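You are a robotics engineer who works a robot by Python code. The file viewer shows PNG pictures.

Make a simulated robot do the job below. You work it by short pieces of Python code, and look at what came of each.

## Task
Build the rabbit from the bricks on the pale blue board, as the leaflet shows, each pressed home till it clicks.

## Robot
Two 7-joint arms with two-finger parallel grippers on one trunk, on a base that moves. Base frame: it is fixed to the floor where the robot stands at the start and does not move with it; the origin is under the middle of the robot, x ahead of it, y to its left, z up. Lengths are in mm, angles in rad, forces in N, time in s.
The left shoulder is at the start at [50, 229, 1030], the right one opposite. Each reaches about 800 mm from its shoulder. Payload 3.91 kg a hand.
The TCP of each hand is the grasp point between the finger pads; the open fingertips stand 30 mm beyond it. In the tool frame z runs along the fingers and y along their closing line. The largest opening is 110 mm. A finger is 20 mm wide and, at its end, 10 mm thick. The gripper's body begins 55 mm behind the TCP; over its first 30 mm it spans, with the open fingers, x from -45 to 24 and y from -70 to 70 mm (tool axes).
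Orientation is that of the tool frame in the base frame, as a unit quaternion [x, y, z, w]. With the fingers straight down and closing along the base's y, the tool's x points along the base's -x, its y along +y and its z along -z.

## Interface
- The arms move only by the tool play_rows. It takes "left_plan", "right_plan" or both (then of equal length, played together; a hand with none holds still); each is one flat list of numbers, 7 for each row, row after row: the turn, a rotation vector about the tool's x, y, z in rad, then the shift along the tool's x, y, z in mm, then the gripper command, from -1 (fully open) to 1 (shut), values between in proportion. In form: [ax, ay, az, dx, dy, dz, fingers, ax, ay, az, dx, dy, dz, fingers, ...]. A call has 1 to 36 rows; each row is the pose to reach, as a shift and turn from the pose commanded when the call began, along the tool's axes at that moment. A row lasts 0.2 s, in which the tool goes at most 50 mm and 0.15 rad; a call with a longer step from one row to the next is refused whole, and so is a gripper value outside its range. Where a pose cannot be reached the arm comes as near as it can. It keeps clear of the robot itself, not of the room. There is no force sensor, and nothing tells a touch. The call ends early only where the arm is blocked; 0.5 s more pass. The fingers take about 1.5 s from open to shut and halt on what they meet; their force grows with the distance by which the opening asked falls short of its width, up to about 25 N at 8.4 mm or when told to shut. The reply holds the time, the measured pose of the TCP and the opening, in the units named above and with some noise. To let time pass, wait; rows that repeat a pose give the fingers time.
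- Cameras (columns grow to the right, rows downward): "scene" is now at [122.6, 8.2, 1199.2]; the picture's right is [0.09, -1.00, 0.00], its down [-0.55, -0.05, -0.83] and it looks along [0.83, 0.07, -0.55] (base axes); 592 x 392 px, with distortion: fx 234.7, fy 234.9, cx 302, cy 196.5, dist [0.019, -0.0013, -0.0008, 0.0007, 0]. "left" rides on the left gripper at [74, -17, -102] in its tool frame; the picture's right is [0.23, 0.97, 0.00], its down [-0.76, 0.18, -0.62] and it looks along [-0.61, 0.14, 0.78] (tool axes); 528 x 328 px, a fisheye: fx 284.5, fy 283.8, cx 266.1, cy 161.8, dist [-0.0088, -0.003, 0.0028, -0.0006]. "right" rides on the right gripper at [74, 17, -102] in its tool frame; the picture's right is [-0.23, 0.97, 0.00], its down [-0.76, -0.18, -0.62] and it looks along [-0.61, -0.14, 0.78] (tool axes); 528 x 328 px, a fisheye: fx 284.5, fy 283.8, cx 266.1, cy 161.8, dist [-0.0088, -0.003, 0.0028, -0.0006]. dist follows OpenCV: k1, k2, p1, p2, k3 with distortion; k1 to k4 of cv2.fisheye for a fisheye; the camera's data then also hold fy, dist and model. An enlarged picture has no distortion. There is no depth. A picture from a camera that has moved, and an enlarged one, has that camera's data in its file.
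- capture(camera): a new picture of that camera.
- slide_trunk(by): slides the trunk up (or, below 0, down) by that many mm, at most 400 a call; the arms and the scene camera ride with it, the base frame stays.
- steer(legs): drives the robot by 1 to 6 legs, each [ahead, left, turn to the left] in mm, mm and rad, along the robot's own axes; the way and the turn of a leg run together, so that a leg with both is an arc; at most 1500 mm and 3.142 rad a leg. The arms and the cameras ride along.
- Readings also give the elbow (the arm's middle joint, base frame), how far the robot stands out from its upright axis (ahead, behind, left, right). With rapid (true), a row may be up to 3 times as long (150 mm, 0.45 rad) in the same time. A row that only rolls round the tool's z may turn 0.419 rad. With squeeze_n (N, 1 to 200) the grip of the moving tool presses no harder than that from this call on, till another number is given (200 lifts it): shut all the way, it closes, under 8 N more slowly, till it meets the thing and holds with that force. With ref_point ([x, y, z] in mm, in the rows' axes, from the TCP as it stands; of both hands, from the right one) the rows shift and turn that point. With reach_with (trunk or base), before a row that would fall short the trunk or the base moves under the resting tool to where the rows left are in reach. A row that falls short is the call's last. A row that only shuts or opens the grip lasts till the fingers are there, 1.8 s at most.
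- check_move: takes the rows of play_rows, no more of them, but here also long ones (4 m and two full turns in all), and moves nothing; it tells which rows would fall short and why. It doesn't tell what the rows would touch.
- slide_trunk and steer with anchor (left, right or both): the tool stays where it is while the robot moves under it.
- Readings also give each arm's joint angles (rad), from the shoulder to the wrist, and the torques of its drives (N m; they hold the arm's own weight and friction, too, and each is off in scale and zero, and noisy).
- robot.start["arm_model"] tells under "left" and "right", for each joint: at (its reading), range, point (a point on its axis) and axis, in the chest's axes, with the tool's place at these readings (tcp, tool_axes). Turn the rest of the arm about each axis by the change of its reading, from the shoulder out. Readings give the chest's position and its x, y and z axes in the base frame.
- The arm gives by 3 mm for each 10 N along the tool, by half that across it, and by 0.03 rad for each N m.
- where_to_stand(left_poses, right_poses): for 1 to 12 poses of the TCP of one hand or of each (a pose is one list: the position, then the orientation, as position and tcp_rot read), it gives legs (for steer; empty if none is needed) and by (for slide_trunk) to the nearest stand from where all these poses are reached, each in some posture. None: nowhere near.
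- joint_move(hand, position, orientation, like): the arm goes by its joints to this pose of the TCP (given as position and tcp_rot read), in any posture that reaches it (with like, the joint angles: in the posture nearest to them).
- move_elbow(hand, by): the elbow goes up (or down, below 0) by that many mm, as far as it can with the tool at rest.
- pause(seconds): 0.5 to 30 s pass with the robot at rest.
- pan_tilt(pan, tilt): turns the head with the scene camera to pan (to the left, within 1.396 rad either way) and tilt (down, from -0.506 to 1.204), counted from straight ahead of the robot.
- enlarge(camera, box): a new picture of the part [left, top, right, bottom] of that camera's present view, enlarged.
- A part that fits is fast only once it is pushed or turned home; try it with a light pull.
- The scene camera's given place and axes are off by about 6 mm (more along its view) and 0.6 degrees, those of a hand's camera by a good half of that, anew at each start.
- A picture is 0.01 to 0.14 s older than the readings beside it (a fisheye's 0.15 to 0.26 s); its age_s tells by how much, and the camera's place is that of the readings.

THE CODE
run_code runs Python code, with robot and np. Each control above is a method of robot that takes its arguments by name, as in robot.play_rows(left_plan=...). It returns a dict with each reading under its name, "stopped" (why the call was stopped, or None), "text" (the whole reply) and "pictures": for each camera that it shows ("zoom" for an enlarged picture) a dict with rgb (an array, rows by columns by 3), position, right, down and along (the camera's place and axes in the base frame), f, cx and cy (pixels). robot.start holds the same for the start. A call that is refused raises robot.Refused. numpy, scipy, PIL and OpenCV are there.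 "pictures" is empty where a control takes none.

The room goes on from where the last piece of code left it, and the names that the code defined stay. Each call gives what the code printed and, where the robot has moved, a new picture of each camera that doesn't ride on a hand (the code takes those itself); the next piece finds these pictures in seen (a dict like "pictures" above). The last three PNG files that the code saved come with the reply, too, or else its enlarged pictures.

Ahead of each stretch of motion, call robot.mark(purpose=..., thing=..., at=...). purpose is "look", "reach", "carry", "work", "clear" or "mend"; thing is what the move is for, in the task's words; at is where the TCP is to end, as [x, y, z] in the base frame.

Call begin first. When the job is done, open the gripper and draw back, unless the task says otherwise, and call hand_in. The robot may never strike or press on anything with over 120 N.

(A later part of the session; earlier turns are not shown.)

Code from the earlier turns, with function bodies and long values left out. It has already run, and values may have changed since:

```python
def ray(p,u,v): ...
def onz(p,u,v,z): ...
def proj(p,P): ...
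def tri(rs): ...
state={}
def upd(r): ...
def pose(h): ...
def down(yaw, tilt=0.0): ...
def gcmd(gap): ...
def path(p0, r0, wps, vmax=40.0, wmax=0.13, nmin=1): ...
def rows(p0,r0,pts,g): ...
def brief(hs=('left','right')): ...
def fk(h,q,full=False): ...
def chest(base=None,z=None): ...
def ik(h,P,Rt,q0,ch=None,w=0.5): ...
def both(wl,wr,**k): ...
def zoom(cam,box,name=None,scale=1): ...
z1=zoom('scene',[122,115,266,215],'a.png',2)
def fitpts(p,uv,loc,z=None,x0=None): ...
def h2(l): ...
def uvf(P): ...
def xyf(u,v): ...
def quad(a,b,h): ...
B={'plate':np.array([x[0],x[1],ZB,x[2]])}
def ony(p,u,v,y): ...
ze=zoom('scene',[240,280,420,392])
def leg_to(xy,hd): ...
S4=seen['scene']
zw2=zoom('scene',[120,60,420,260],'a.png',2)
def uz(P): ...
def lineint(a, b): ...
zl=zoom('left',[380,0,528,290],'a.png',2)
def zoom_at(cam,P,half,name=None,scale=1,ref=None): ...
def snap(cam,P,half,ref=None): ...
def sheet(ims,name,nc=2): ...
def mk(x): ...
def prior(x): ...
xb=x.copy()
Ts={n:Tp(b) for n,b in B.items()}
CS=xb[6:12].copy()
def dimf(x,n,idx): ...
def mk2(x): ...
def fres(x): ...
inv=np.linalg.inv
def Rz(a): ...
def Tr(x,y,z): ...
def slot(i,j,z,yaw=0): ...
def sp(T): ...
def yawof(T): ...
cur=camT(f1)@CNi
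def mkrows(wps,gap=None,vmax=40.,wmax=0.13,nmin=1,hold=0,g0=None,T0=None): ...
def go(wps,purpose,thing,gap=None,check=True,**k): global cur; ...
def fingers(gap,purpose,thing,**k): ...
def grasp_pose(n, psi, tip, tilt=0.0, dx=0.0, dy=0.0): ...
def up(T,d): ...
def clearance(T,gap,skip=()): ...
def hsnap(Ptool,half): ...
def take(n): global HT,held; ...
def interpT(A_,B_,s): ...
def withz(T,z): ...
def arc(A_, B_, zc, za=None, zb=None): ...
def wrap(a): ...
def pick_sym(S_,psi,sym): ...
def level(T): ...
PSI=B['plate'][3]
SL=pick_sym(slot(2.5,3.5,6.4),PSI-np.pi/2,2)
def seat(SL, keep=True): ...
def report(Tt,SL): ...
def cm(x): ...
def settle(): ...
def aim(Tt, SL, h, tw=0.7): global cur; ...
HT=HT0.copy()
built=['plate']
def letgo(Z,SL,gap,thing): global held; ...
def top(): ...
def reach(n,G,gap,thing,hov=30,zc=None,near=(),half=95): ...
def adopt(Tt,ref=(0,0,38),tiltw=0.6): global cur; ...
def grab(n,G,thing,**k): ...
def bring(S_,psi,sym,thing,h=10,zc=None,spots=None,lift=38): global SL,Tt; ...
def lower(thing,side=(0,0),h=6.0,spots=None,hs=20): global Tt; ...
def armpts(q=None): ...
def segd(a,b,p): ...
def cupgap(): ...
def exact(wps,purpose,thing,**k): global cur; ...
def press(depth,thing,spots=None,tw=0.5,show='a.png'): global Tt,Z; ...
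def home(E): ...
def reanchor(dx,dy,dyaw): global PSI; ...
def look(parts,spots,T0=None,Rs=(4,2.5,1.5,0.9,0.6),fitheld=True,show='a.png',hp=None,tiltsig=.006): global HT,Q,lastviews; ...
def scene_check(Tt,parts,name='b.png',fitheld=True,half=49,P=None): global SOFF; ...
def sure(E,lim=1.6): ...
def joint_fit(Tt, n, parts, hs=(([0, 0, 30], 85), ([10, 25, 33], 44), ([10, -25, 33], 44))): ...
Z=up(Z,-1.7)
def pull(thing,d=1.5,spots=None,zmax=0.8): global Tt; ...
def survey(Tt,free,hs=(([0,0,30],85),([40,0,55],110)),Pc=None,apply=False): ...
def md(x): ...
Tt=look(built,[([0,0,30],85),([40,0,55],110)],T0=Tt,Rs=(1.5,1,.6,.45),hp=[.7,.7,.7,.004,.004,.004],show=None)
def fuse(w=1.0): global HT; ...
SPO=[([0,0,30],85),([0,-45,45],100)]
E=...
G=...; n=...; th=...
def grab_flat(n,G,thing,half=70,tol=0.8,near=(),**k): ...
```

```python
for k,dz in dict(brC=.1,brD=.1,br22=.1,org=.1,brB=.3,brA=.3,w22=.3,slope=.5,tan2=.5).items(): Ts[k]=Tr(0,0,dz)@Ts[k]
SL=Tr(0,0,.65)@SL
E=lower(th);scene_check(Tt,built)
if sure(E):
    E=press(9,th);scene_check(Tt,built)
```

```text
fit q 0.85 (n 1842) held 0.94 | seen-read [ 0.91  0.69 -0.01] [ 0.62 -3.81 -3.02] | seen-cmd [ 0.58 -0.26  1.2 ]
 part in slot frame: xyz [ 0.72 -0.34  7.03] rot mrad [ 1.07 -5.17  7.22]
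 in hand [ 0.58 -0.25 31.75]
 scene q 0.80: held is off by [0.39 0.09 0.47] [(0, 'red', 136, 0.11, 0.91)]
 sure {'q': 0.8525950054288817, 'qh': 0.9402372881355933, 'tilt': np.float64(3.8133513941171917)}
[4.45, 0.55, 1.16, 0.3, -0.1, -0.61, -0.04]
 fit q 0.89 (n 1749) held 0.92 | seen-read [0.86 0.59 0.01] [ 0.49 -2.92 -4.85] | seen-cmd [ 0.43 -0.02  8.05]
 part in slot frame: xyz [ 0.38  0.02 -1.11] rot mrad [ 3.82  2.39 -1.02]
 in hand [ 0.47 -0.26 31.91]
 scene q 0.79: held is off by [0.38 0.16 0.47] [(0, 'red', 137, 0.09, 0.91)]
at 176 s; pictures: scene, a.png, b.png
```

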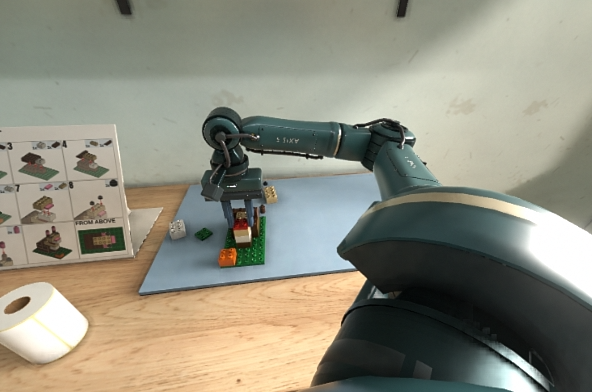

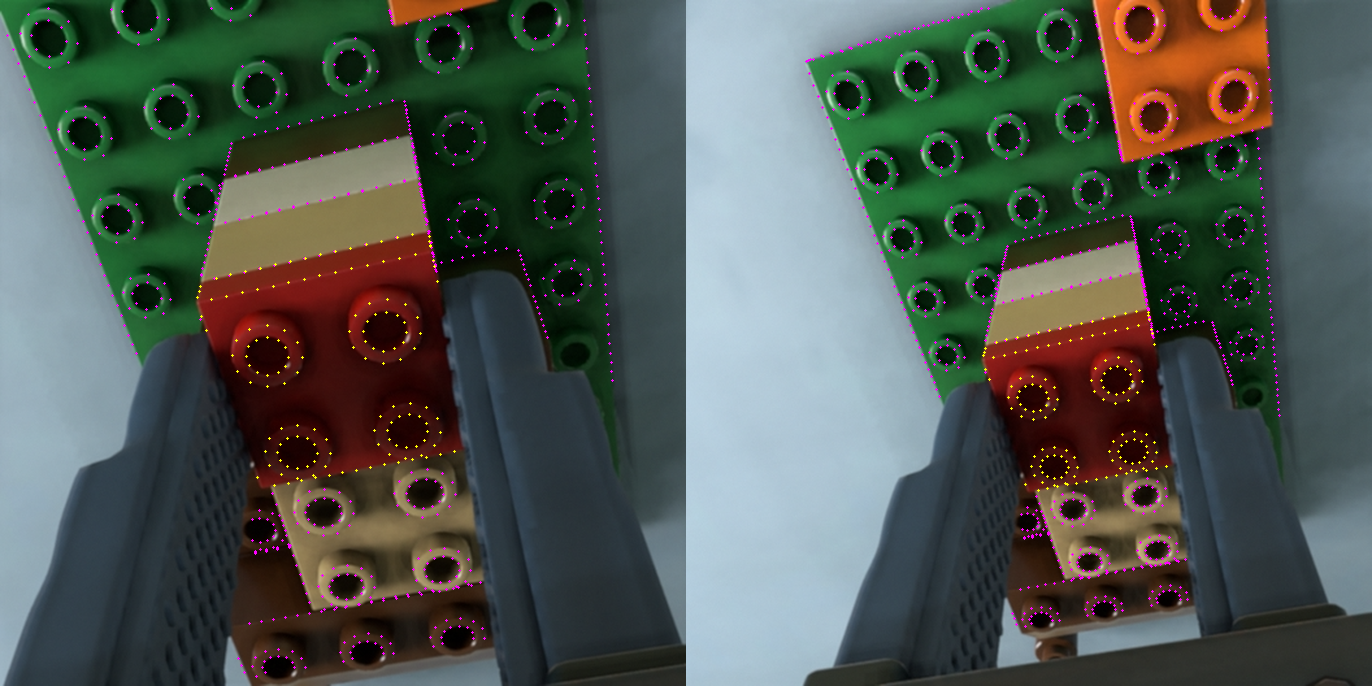

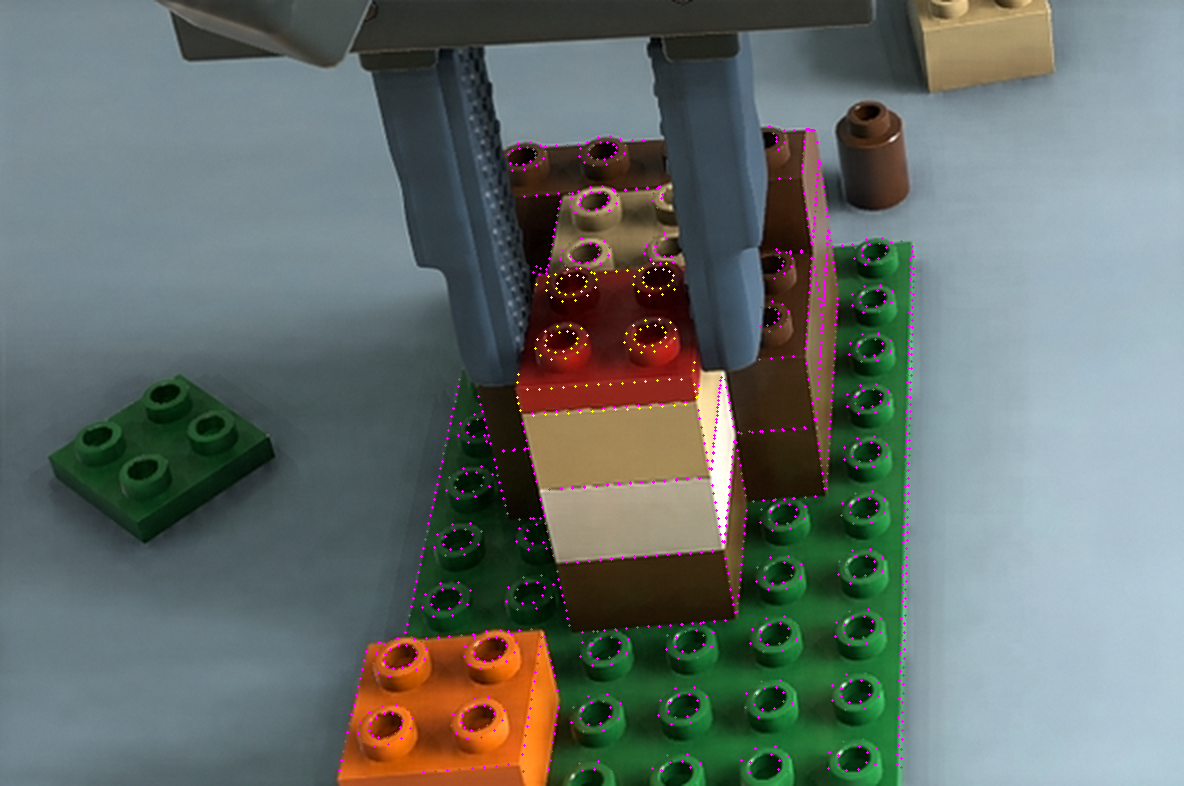

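```python
def neutral():
    global Z
    Z=up(Z,ap(Tt,np.array([[0,0,30.]]))[0][2]-ap(Z,np.array([[0,0,30.]]))[0][2])
neutral()
if pull(th,d=1.3,zmax=1.4):
    letgo(Z,SL,42,th)
    n='grn';G=grasp_pose(n,B[n][3],1.5);th='green 2x2 plate'
    reach(n,G,48,th,near=['w23'],hov=16);print(cupgap())
```

```text
fit q 0.88 (n 1747) held 0.93 | seen-read [ 0.12  1.15 -1.4 ] [-2.39 -6.75 -4.22] | seen-cmd [ 0.44 -0.04 -1.26]
 part in slot frame: xyz [ 0.37 -0.   -1.06] rot mrad [ 3.16  3.08 -1.48]
 HOLDS
 clearance {'w23': 14.0}
right [781.4 142.3 817.7] yaw -0.582 z-axis [-0.004, -0.001, -1.0] gap 47.8 q [1.395, 0.78, -1.36, 1.422, -1.702, 1.635, -0.922] elbow [782.8, -157.8, 986.8]
t 181.8 stopped None base [264.4, -168.9, 1.01] chest z 1026.6 out [592.0, 295.0, 595.0, 500.0]
 fit q 0.95 (n 278) held 1.00 | seen-read [ 0.53 -0.19  0.05] [ 7.25 -3.86  1.88] | seen-cmd [ 2.51  0.24 -0.82]
 seen-cmd rot (base axes, mrad) [-5.88 10.77 -4.36]
91
at 182 s; pictures: scene, c.png, a.png
```

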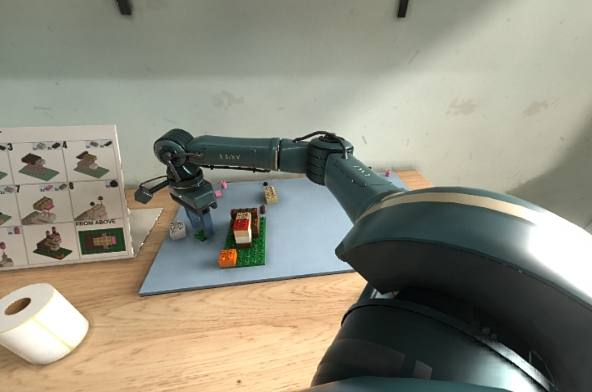

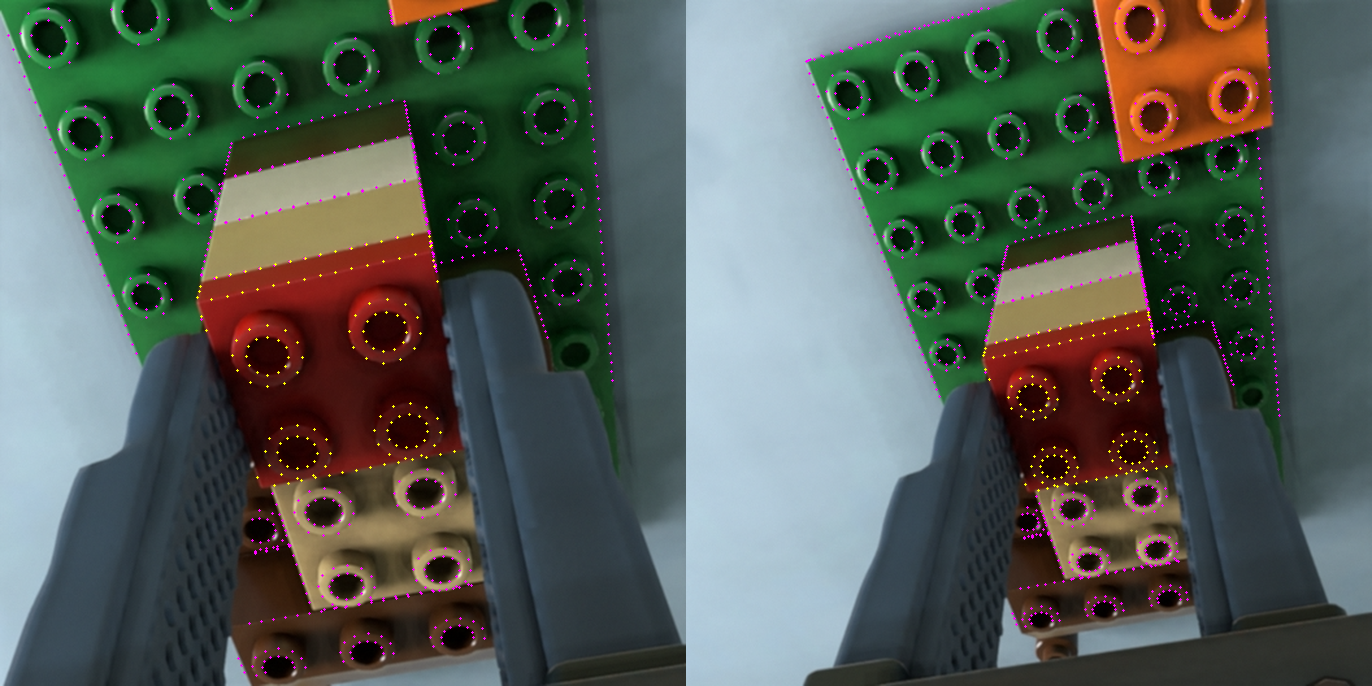

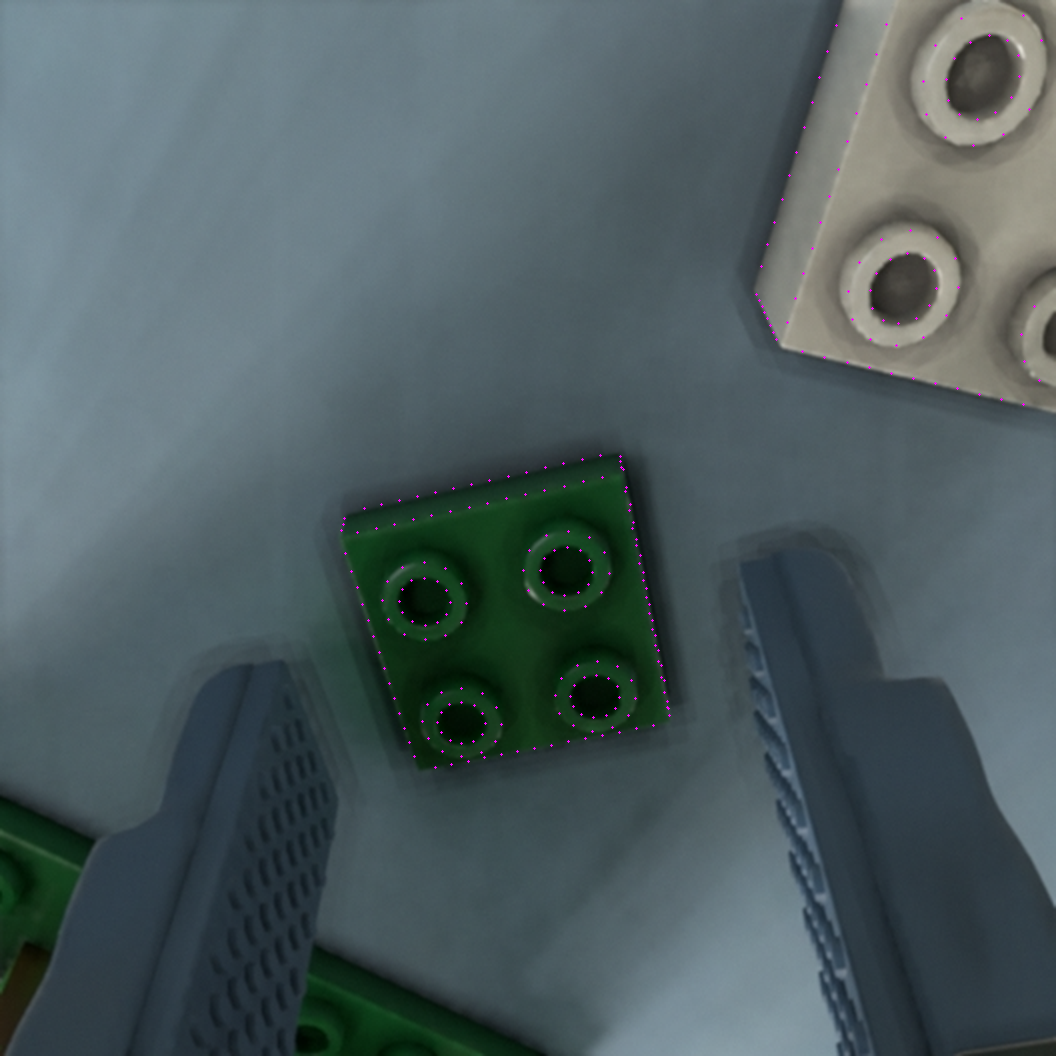

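```python
grab_flat(n,G,th)
bring(slot(8.5,0.5,25.6+.25),PSI,4,th,h=14,spots=SPO,zc=875)
if Q['q']>0.8 and Q['tilt']<14:
    E=lower(th,spots=SPO);scene_check(Tt,built)
    if sure(E):
        E=press(9,th,spots=SPO);neutral();scene_check(Tt,built)
```

```text
fit q 0.95 (n 189) held 1.00 | seen-read [ 0.93 -0.02 -0.8 ] [ 3.05 -1.81  0.04] | seen-cmd [ 0.02 -0.44  0.86]
 tips off (tool axes) [-0.29 -0.36 -0.86]
 seen-cmd rot (base axes, mrad) [-0.76 -0.62 -2.5 ]
 gap 30.7 in hand [ 0.   0.  31.5]
right [697.   52.9 841.9] yaw 0.180 z-axis [0.004, -0.004, -1.0] gap 30.7 q [1.375, 1.016, -1.318, 1.993, -1.632, 1.693, -1.349] elbow [795.1, -230.5, 997.1]
t 187.6 stopped None base [264.4, -168.9, 1.01] chest z 1026.6 out [472.0, 295.0, 595.0, 549.0]
[11.34, 0.83, 5.93, 0.41, 0.02, -0.09, -0.04]
 fit q 0.90 (n 966) held 0.92 | seen-read [ 1.08  0.25 -0.51] [-0.81 -1.76 -6.49] | seen-cmd [-1.18 -0.3  -1.34]
 part in slot frame: xyz [ 0.28 -0.34 12.37] rot mrad [-5.79 -4.51  5.69]
 in hand [-1.4  -0.21 31.8 ]
 fit q 0.92 (n 916) held 0.90 | seen-read [ 0.16  0.75 -0.26] [ 1.1  -4.02 -5.44] | seen-cmd [ 0.27 -0.2   0.07]
 part in slot frame: xyz [ 0.14 -0.07  6.17] rot mrad [ 2.64 -0.64  4.71]
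 in hand [-1.33 -0.18 31.7 ]
 scene q 0.76: held is off by [0.39 0.4  0.51] [(0, 'grn', 132, 0.1, 0.91)]
 sure {'q': 0.9240829694323145, 'qh': 0.9042160278745645, 'tilt': np.float64(4.020125873804787)}
[5.17, 0.83, 1.4, 0.24, -0.23, -0.69, -0.02]
 fit q 0.94 (n 824) held 0.87 | seen-read [-0.03 -0.51 -1.99] [ 0.42 -5.3  -7.4 ] | seen-cmd [ 0.2  -0.1   7.96]
 part in slot frame: xyz [ 0.37 -0.05 -1.1 ] rot mrad [ 4.   -4.02 -2.73]
 in hand [-1.41 -0.19 31.76]
 scene q 0.78: held is off by [0.3  0.49 0.48] [(0, 'grn', 133, 0.12, 0.88)]
at 191 s; pictures: scene, c.png, a.png, b.png
```

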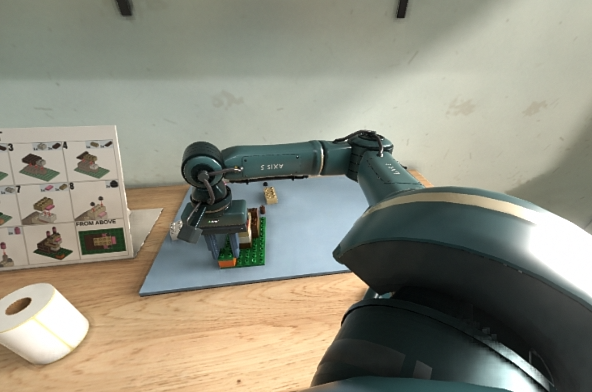

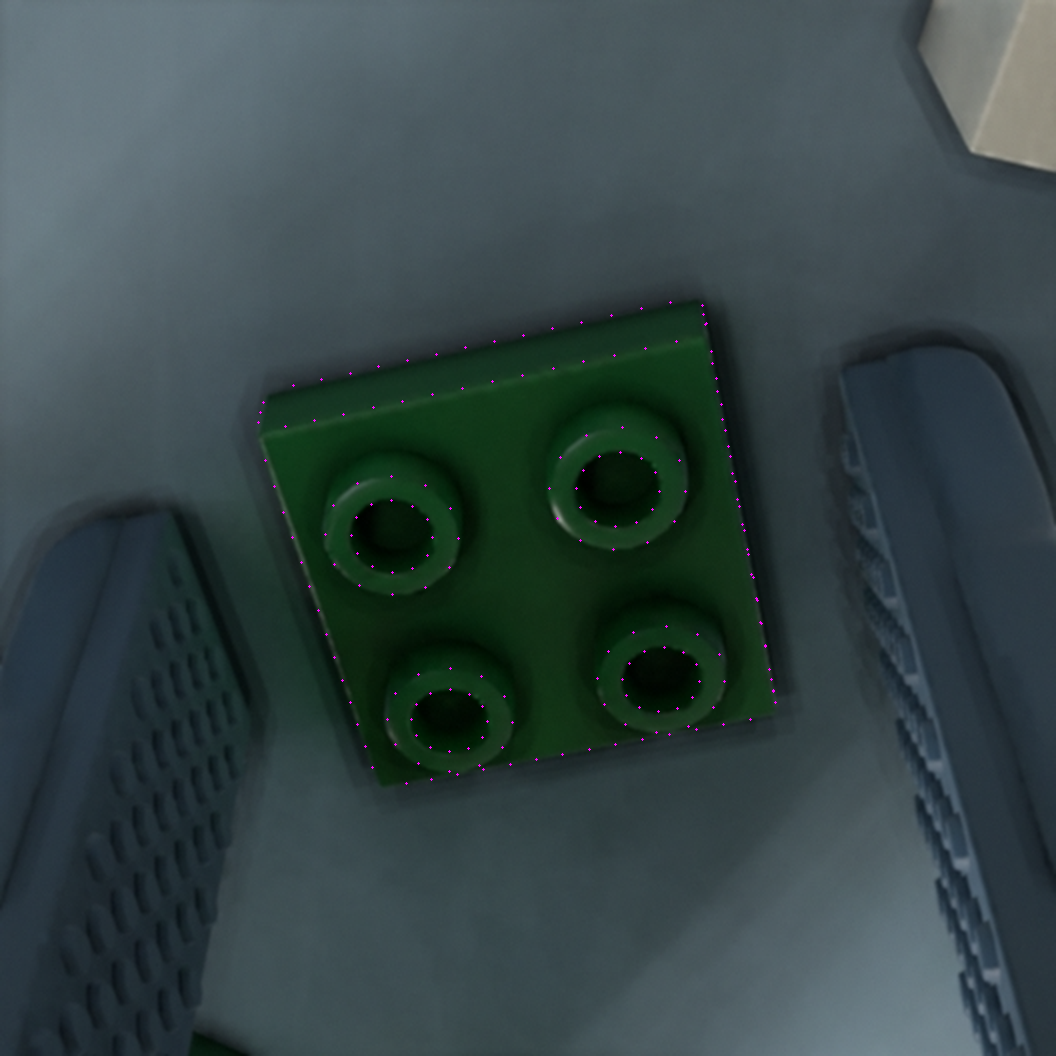

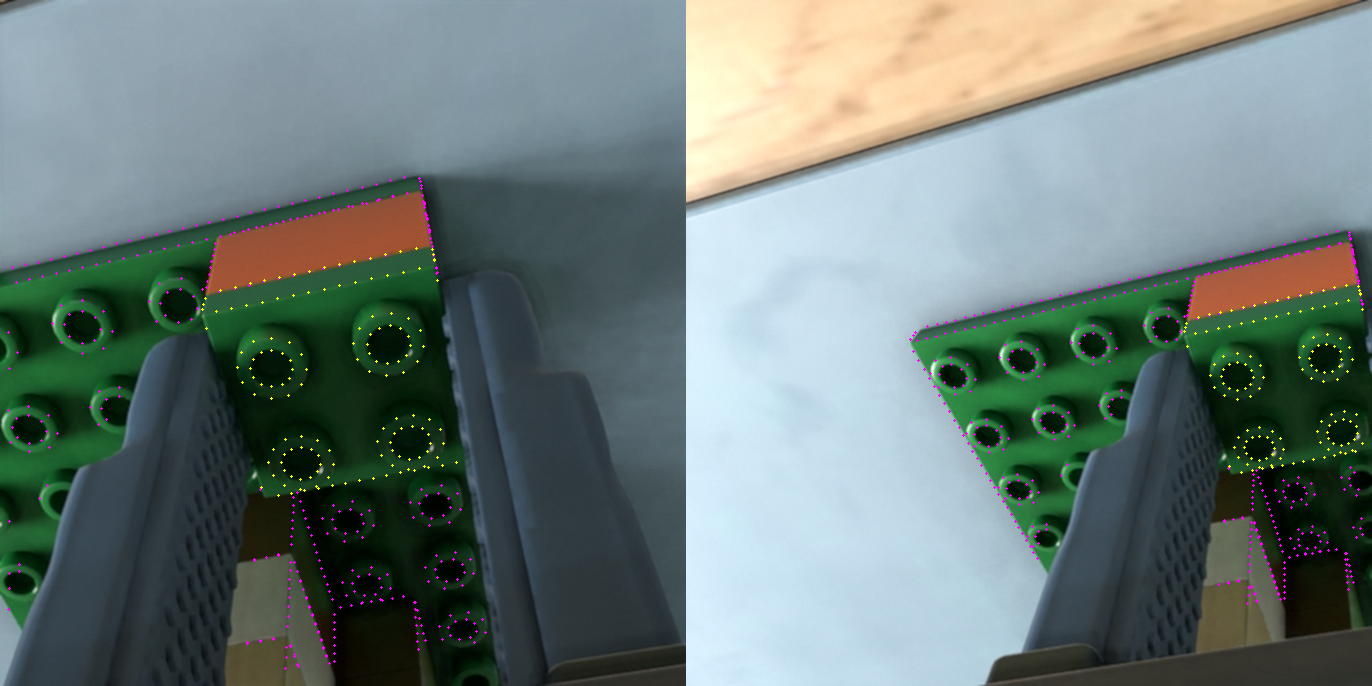

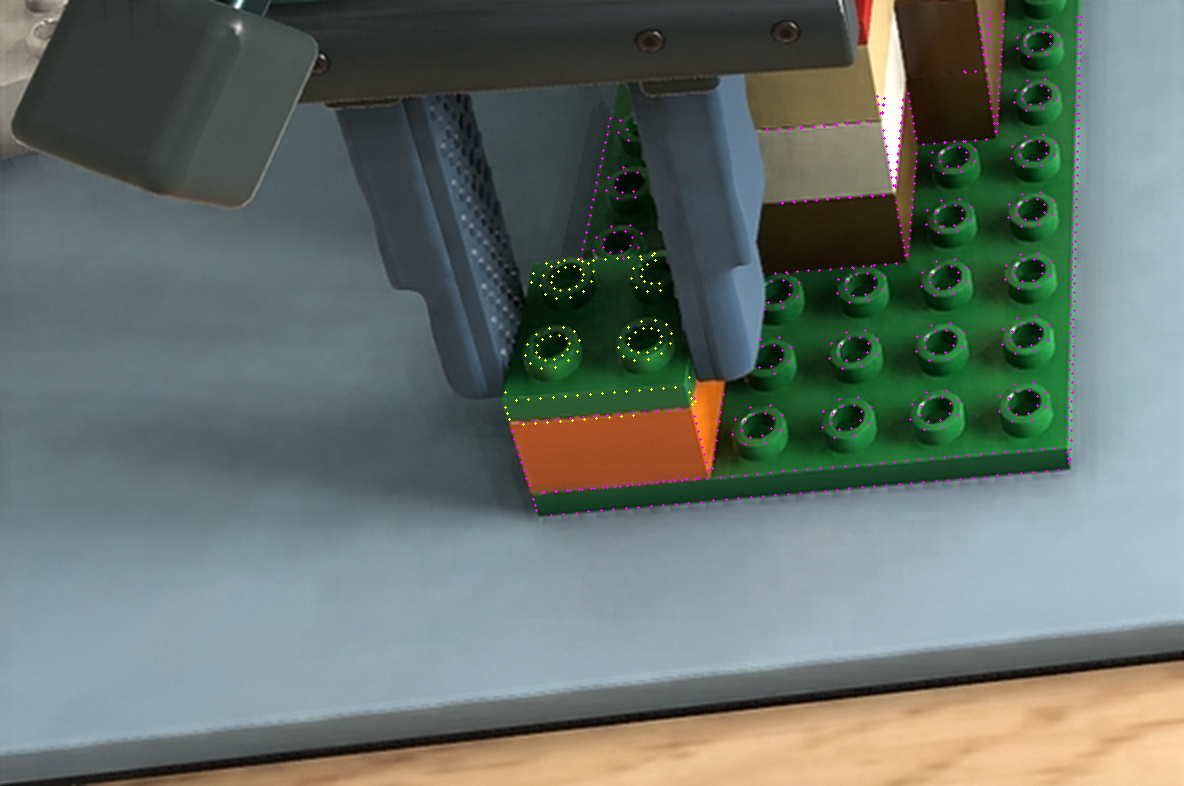

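```python
for nme,a,b in [('ring1',(472,462),(352,237)),('ring0',(352,461),(344,178)),('tray corner',(258,547),(293,152)),('mat corner',(236,337),(413,157))]:
    P,e=tri([ray(ze,*h2(a)),ray(zl,*h2(b))]);print(nme,uvf(P),P[2],e)
if pull(th,d=1.0,spots=SPO,zmax=1.4):
    letgo(Z,SL,42,th)
    n='w23';G=grasp_pose(n,B[n][3],8.5,dx=-8);th='white 2x3 brick'
    reach(n,G,46,th,half=100);print(cupgap())
```

```text
ring1 [692.48 -50.31] 38.707615148387156 [3.9, 3.9]
ring0 [691.77  34.33] 41.523025115093 [4.0, 4.0]
tray corner [645.14  97.84] 22.43439065647137 [4.4, 4.4]
mat corner [644.85  97.71] 278.21301498306156 [4.3, 4.3]
 fit q 0.94 (n 825) held 0.89 | seen-read [ 1.53 -0.08 -0.83] [ -1.18 -12.19  -9.34] | seen-cmd [ 0.2  -0.12 -1.  ]
 part in slot frame: xyz [ 0.37 -0.06 -1.08] rot mrad [ 3.18 -4.21 -2.99]
 HOLDS
 clearance {}
right [789.8 212.9 840.3] yaw 0.528 z-axis [-0.001, -0.002, -1.0] gap 45.9 q [1.477, 0.518, -1.365, 1.019, -1.724, 1.665, -2.171] elbow [748.1, -77.6, 1005.3]
t 195.5 stopped None base [264.4, -168.9, 1.01] chest z 1026.6 out [649.0, 295.0, 595.0, 432.0]
 fit q 0.95 (n 266) held 1.00 | seen-read [ 0.73  1.75 -0.1 ] [2.31 4.83 2.47] | seen-cmd [ 0.06 -1.07  0.84]
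 seen-cmd rot (base axes, mrad) [ -9.08   4.82 -12.7 ]
109
at 195 s; pictures: scene, c.png, a.png
```

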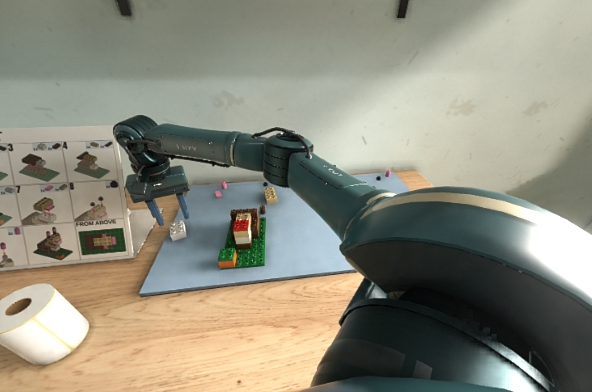

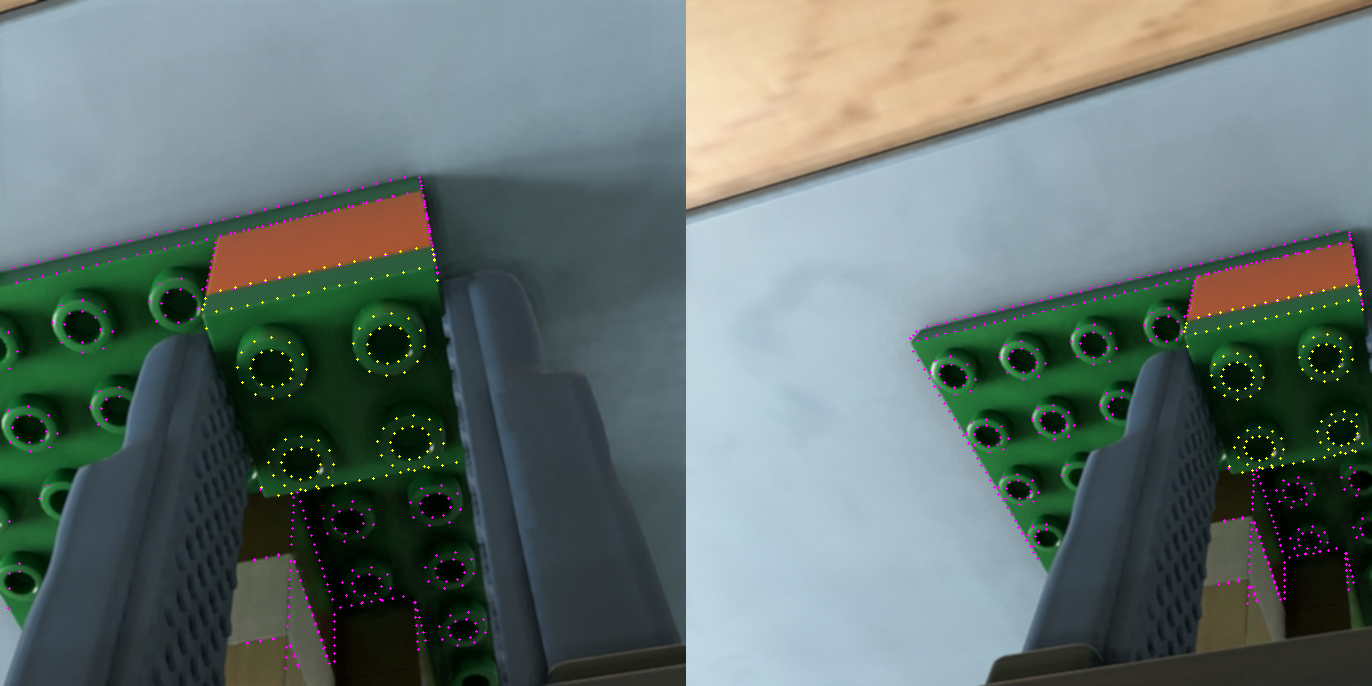

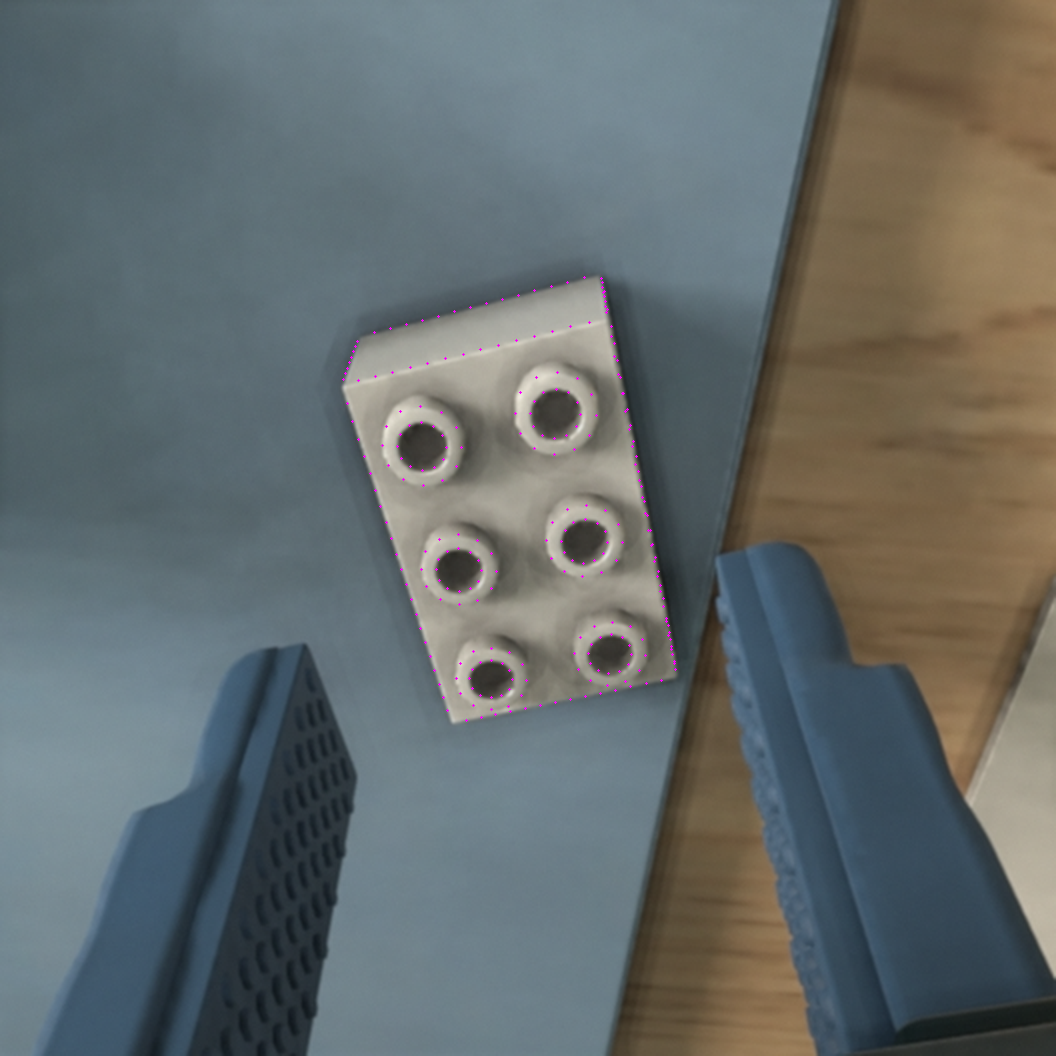

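```python
za2=zoom('scene',[60,110,230,280],'a.png',2)
Tc0=camT(z1)@Tx(xb[:6]);Tc1=camT(zw2)@Tx(CS)
def rayc(p,Tc,u,v):
    d=Tc[:3,:3]@[(u-p['cx'])/p['f'],(v-p['cy'])/p['f'],1];return Tc[:3,3],d/np.linalg.norm(d)
Pb,e=tri([rayc(z1,Tc0,*h2((1091,759))),rayc(zw2,Tc1,*h2((62,779)))]);print('bottom right',Pb,uvf(Pb),e)
Pt,e=tri([rayc(z1,Tc0,*h2((1089,29))),ray(S4,117,125)]);print('top right',Pt,uvf(Pt),e)
for dz in (0,-30):
    T=up(cur,dz);l=ap(inv(T),np.array([Pb+(Pt-Pb)*s for s in np.linspace(0,1,11)]));print(l.round().tolist())
zoom('right',[380,40,528,328],'b.png',2);
```

```text
bottom right [708.34 283.44 758.96] [749.41 143.07] [0.6, 0.6]
top right [ 885.47  323.22 1014.12] [930.88 148.31] [2.2, 2.2]
[[37.0, 102.0, 81.0], [20.0, 96.0, 55.0], [3.0, 91.0, 29.0], [-15.0, 85.0, 4.0], [-32.0, 79.0, -22.0], [-49.0, 74.0, -47.0], [-66.0, 68.0, -73.0], [-83.0, 63.0, -99.0], [-100.0, 57.0, -124.0], [-118.0, 51.0, -150.0], [-135.0, 46.0, -175.0]]
[[37.0, 102.0, 51.0], [20.0, 96.0, 25.0], [3.0, 90.0, -1.0], [-14.0, 85.0, -26.0], [-32.0, 79.0, -52.0], [-49.0, 74.0, -77.0], [-66.0, 68.0, -103.0], [-83.0, 63.0, -129.0], [-100.0, 57.0, -154.0], [-117.0, 51.0, -180.0], [-135.0, 46.0, -205.0]]
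at 195 s; pictures: a.png, b.png
```

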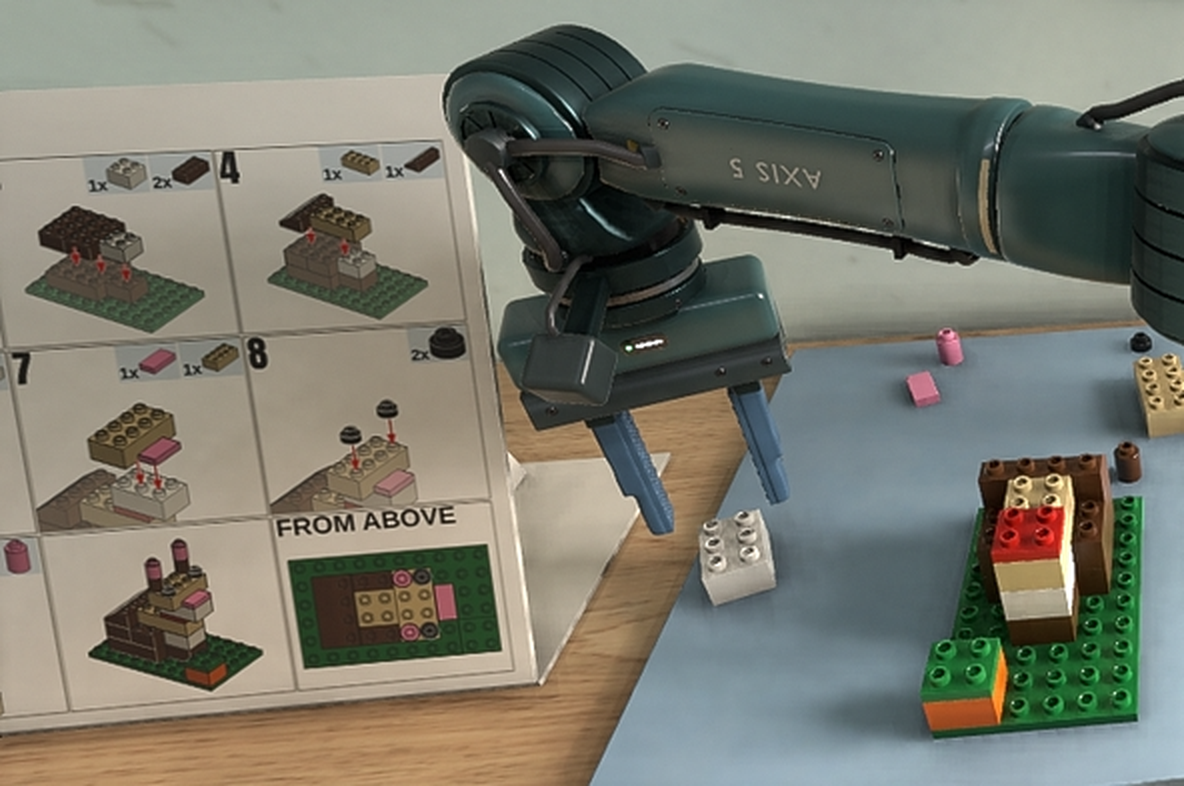

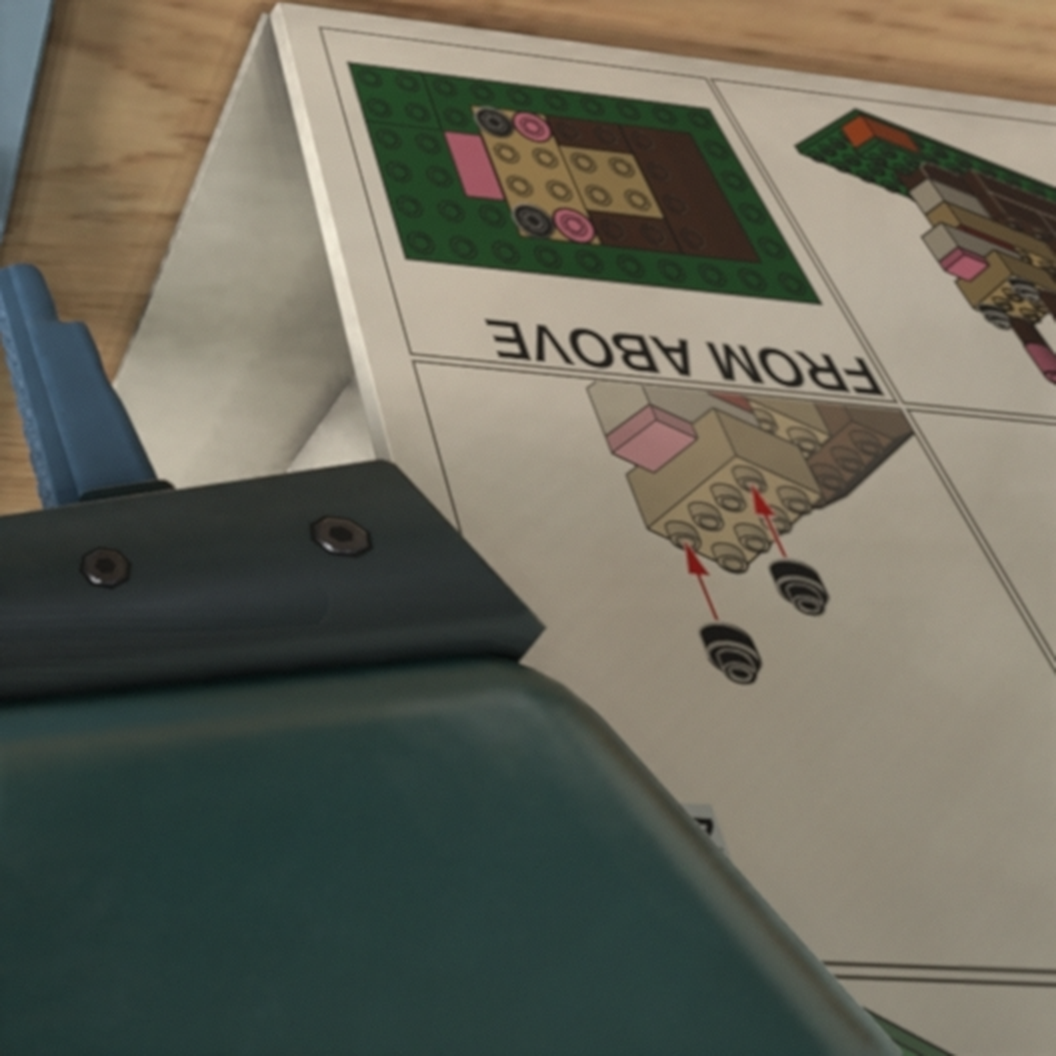

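```python
grab(n,G,th)
bring(slot(6,2.5,70.4+.6),PSI,2,th,h=14)
if Q['q']>0.78 and Q['tilt']<14:
    E=lower(th);scene_check(Tt,built)
    if sure(E):
        E=press(9.5,th);neutral();scene_check(Tt,built)
```

```text
gap 30.6
right [753.8  27.8 895. ] yaw 0.186 z-axis [0.001, 0.008, -1.0] gap 30.6 q [1.452, 1.127, -1.244, 1.906, -1.548, 1.787, -1.539] elbow [795.2, -262.6, 1014.1]
t 200.1 stopped None base [264.4, -168.9, 1.01] chest z 1026.6 out [481.0, 295.0, 595.0, 568.0]
[10.59, 1.48, 6.03, 0.03, -0.01, -0.13, -0.07]
 fit q 0.85 (n 1467) held 0.94 | seen-read [ 2.36  0.25 -0.06] [-3.07  2.31 -4.4 ] | seen-cmd [ 3.52 -0.79 -0.38]
 part in slot frame: xyz [ 1.78 -1.15 14.44] rot mrad [ 9.46 -6.7   7.41]
 in hand [ 9.45 -0.   37.7 ]
 fit q 0.83 (n 1595) held 0.95 | seen-read [ 2.36  0.35 -0.39] [-0.27  2.04 -6.04] | seen-cmd [-0.12  0.26  0.15]
 part in slot frame: xyz [ 0.1  -0.19  5.85] rot mrad [-9.67 -2.51  0.07]
 in hand [ 9.45 -0.13 37.95]
 scene q 0.78: held is off by [ 0.35 -0.18  0.29] [(0, 'w23', 219, 0.08, 0.84)]
 sure {'q': 0.8296677115987461, 'qh': 0.9451106194690264, 'tilt': np.float64(2.036551674303679)}
[3.36, 0.32, 0.24, -0.18, -0.24, -0.68, -0.01]
 fit q 0.87 (n 1382) held 0.96 | seen-read [ 1.12  0.94 -1.47] [ 1.03  0.15 -5.25] | seen-cmd [0.1  0.04 9.39]
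 part in slot frame: xyz [-0.04  0.48  0.16] rot mrad [ 7.16  0.42 -2.8 ]
 in hand [ 9.58  0.03 37.68]
 scene q 0.77: held is off by [ 0.21 -0.52 -0.02] [(0, 'w23', 217, 0.09, 0.84)]
at 203 s; pictures: scene, a.png, b.png
```

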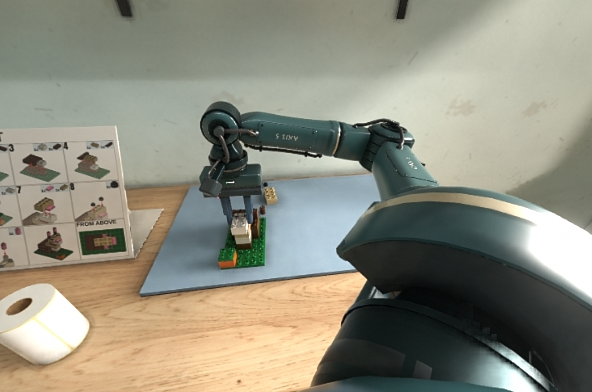

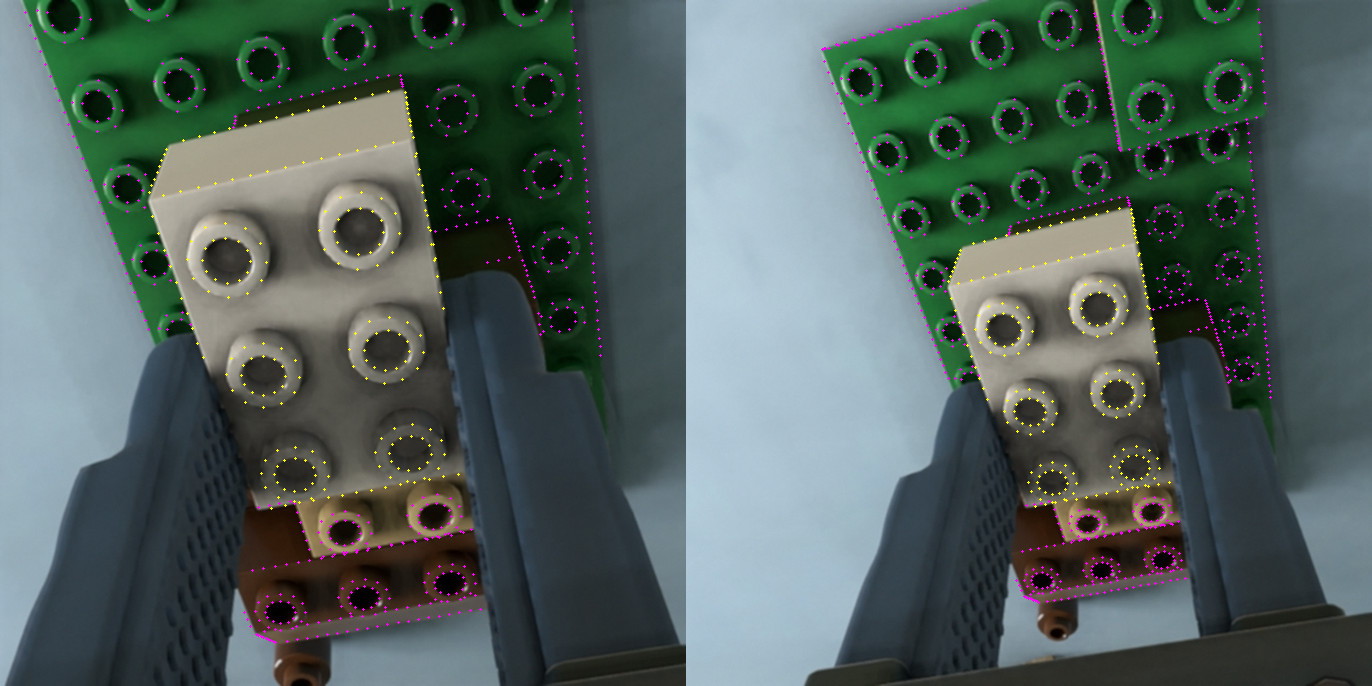

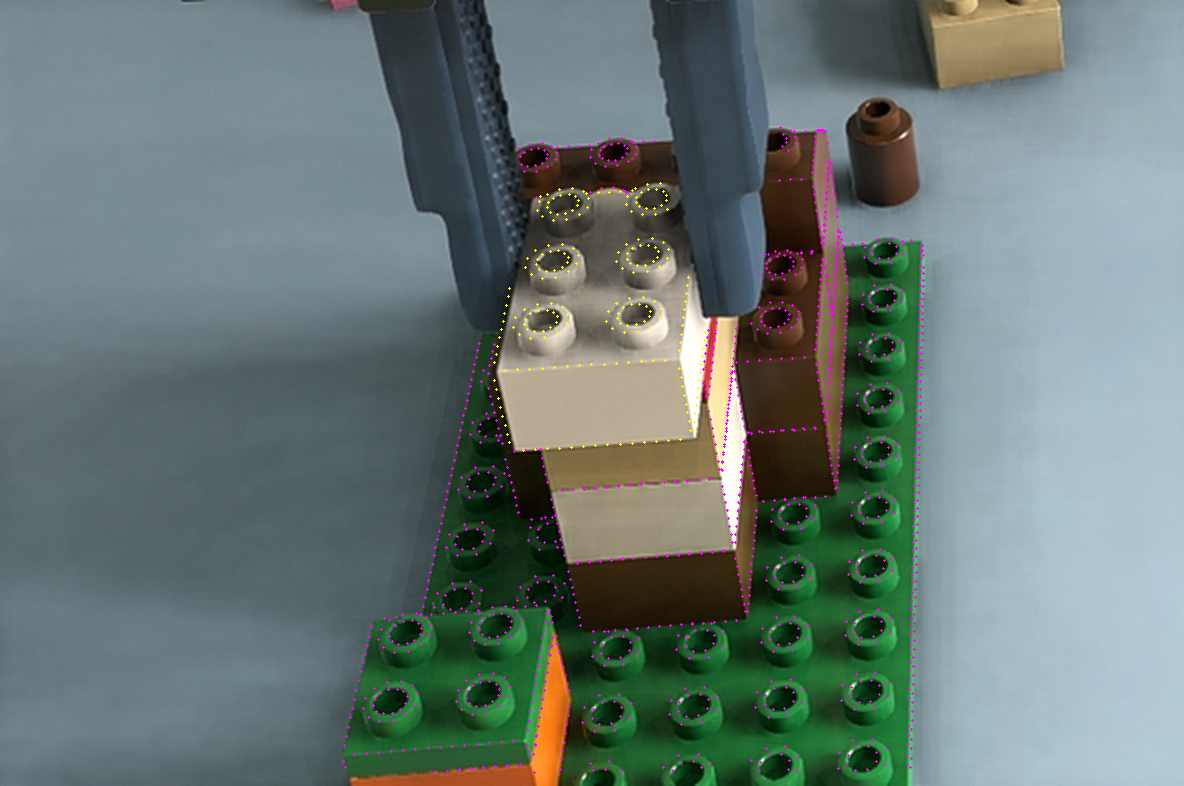

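```python
def sidestep(dv,du,thing,purpose='reach'):
    global cur
    x,y,h=state['robot x, y, heading'];u,v=uvf([x,y]);d=xyf(du,dv)
    robot.mark(purpose=purpose,thing=thing,at=[float(cur[0,3]+d[0]),float(cur[1,3]+d[1]),float(cur[2,3])])
    r=upd(robot.steer(legs=[leg_to(xyf(u+du,v+dv),h)]));settle();cur=T4(*pose('right'))
    sh=np.array(state['chest position'])+np.array(state['chest axes']).T@[50,-229,0]
    print('stopped',r['stopped'],'base uv',uvf(state['robot x, y, heading']),state['robot x, y, heading'][2],'shoulder',uvf(sh),{k:round(np.linalg.norm(Ts[k][:2,3]-sh[:2])) for k in Ts if k not in built})
if pull(th,d=1.3):
    letgo(Z,SL,42,th)
    go([up(cur,42)],'clear',th,vmax=25)
    sidestep(140,-3,'pink 1x2 tile');brief(['right'])
```

```text
fit q 0.87 (n 1375) held 0.93 | seen-read [1.26 1.74 0.12] [-0.09 -2.61 -5.62] | seen-cmd [ 0.23  0.14 -1.27]
 part in slot frame: xyz [-0.02  0.52  0.25] rot mrad [ 7.26  3.46 -2.34]
 HOLDS
stopped None base uv [226.36 -75.48] 1.012 shoulder [ 429.21 -195.06] {'tan1': 509, 'tile': 574, 'pur': 512, 'pk1': 609, 'bk1': 586, 'bc1': 440, 'pk2': 719, 'bc2': 517, 'bk2': 681}
right [724.4 165.4 919.8] yaw 0.172 z-axis [-0.008, 0.003, -1.0] gap 41.4 q [1.492, 1.103, -1.206, 1.88, -1.508, 1.857, -1.522] elbow [766.9, -118.5, 1023.7]
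t 209.1 stopped None base [236.6, -30.9, 1.012] chest z 1027.2 out [483.0, 295.0, 595.0, 565.0]
at 209 s; pictures: scene, c.png
```

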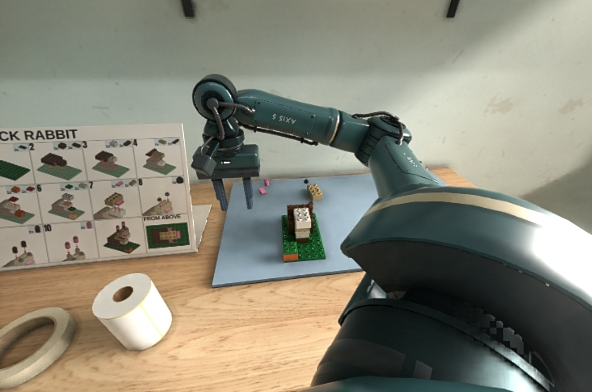

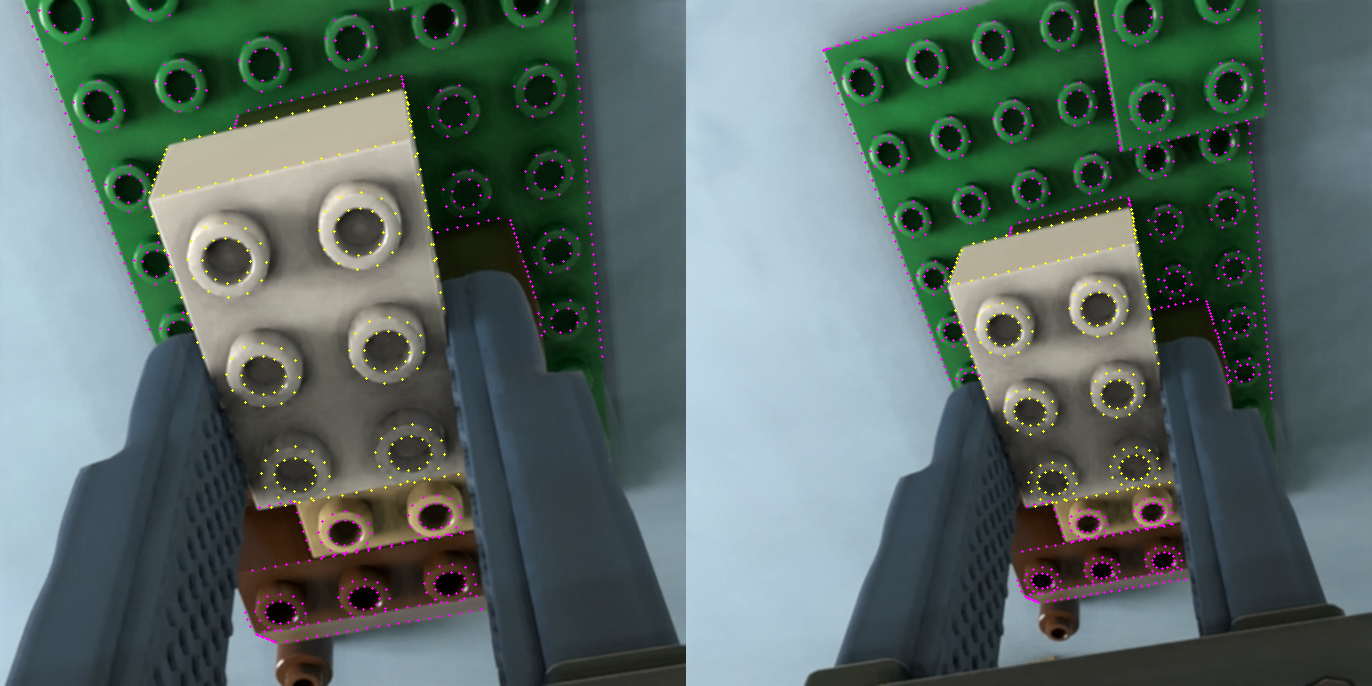

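```python
robot.mark(purpose='reach',thing='pink 1x2 tile (elbow clear of the model)',at=[float(v) for v in cur[:3,3]])
upd(robot.move_elbow(hand='right',by=80));brief(['right'])
def modelgap():
    s,e,w=armpts();pts=[Ts[k][:3,3]+[0,0,GE[k]['h']+4] for k in built]
    return round(min(min(segd(s,e,p)-70,segd(e,w,p)-60) for p in pts))
n='tile';G=grasp_pose(n,B[n][3]-np.pi/2,1.3);th='pink 1x2 tile'
reach(n,G,44,th,near=['pk1'],hov=28,zc=925);print(cupgap(),modelgap())
```

```text
right [724.4 165.4 919.8] yaw 0.172 z-axis [-0.008, 0.003, -1.0] gap 41.4 q [1.492, 1.103, -1.206, 1.88, -1.508, 1.857, -1.522] elbow [766.9, -118.5, 1023.7]
t 210.4 stopped None base [236.6, -30.9, 1.012] chest z 1027.2 out [483.0, 295.0, 595.0, 565.0]
 clearance {'pk1': 8.9}
right [959.7 171.  831.1] yaw -1.019 z-axis [-0.002, 0.001, -1.0] gap 43.6 q [1.414, 0.892, -1.251, 0.824, -1.777, 1.646, -1.203] elbow [763.3, -52.4, 1000.4]
t 214.0 stopped None base [236.6, -30.9, 1.012] chest z 1027.2 out [627.0, 295.0, 595.0, 553.0]
 fit q 0.86 (n 87) held 1.00 | seen-read [ 0.55  1.94 -0.67] [-1.49  1.03 -0.95] | seen-cmd [2.28 1.44 1.02]
 seen-cmd rot (base axes, mrad) [ 5.71 -0.9   4.28]
155 91
at 214 s; pictures: scene, a.png
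```

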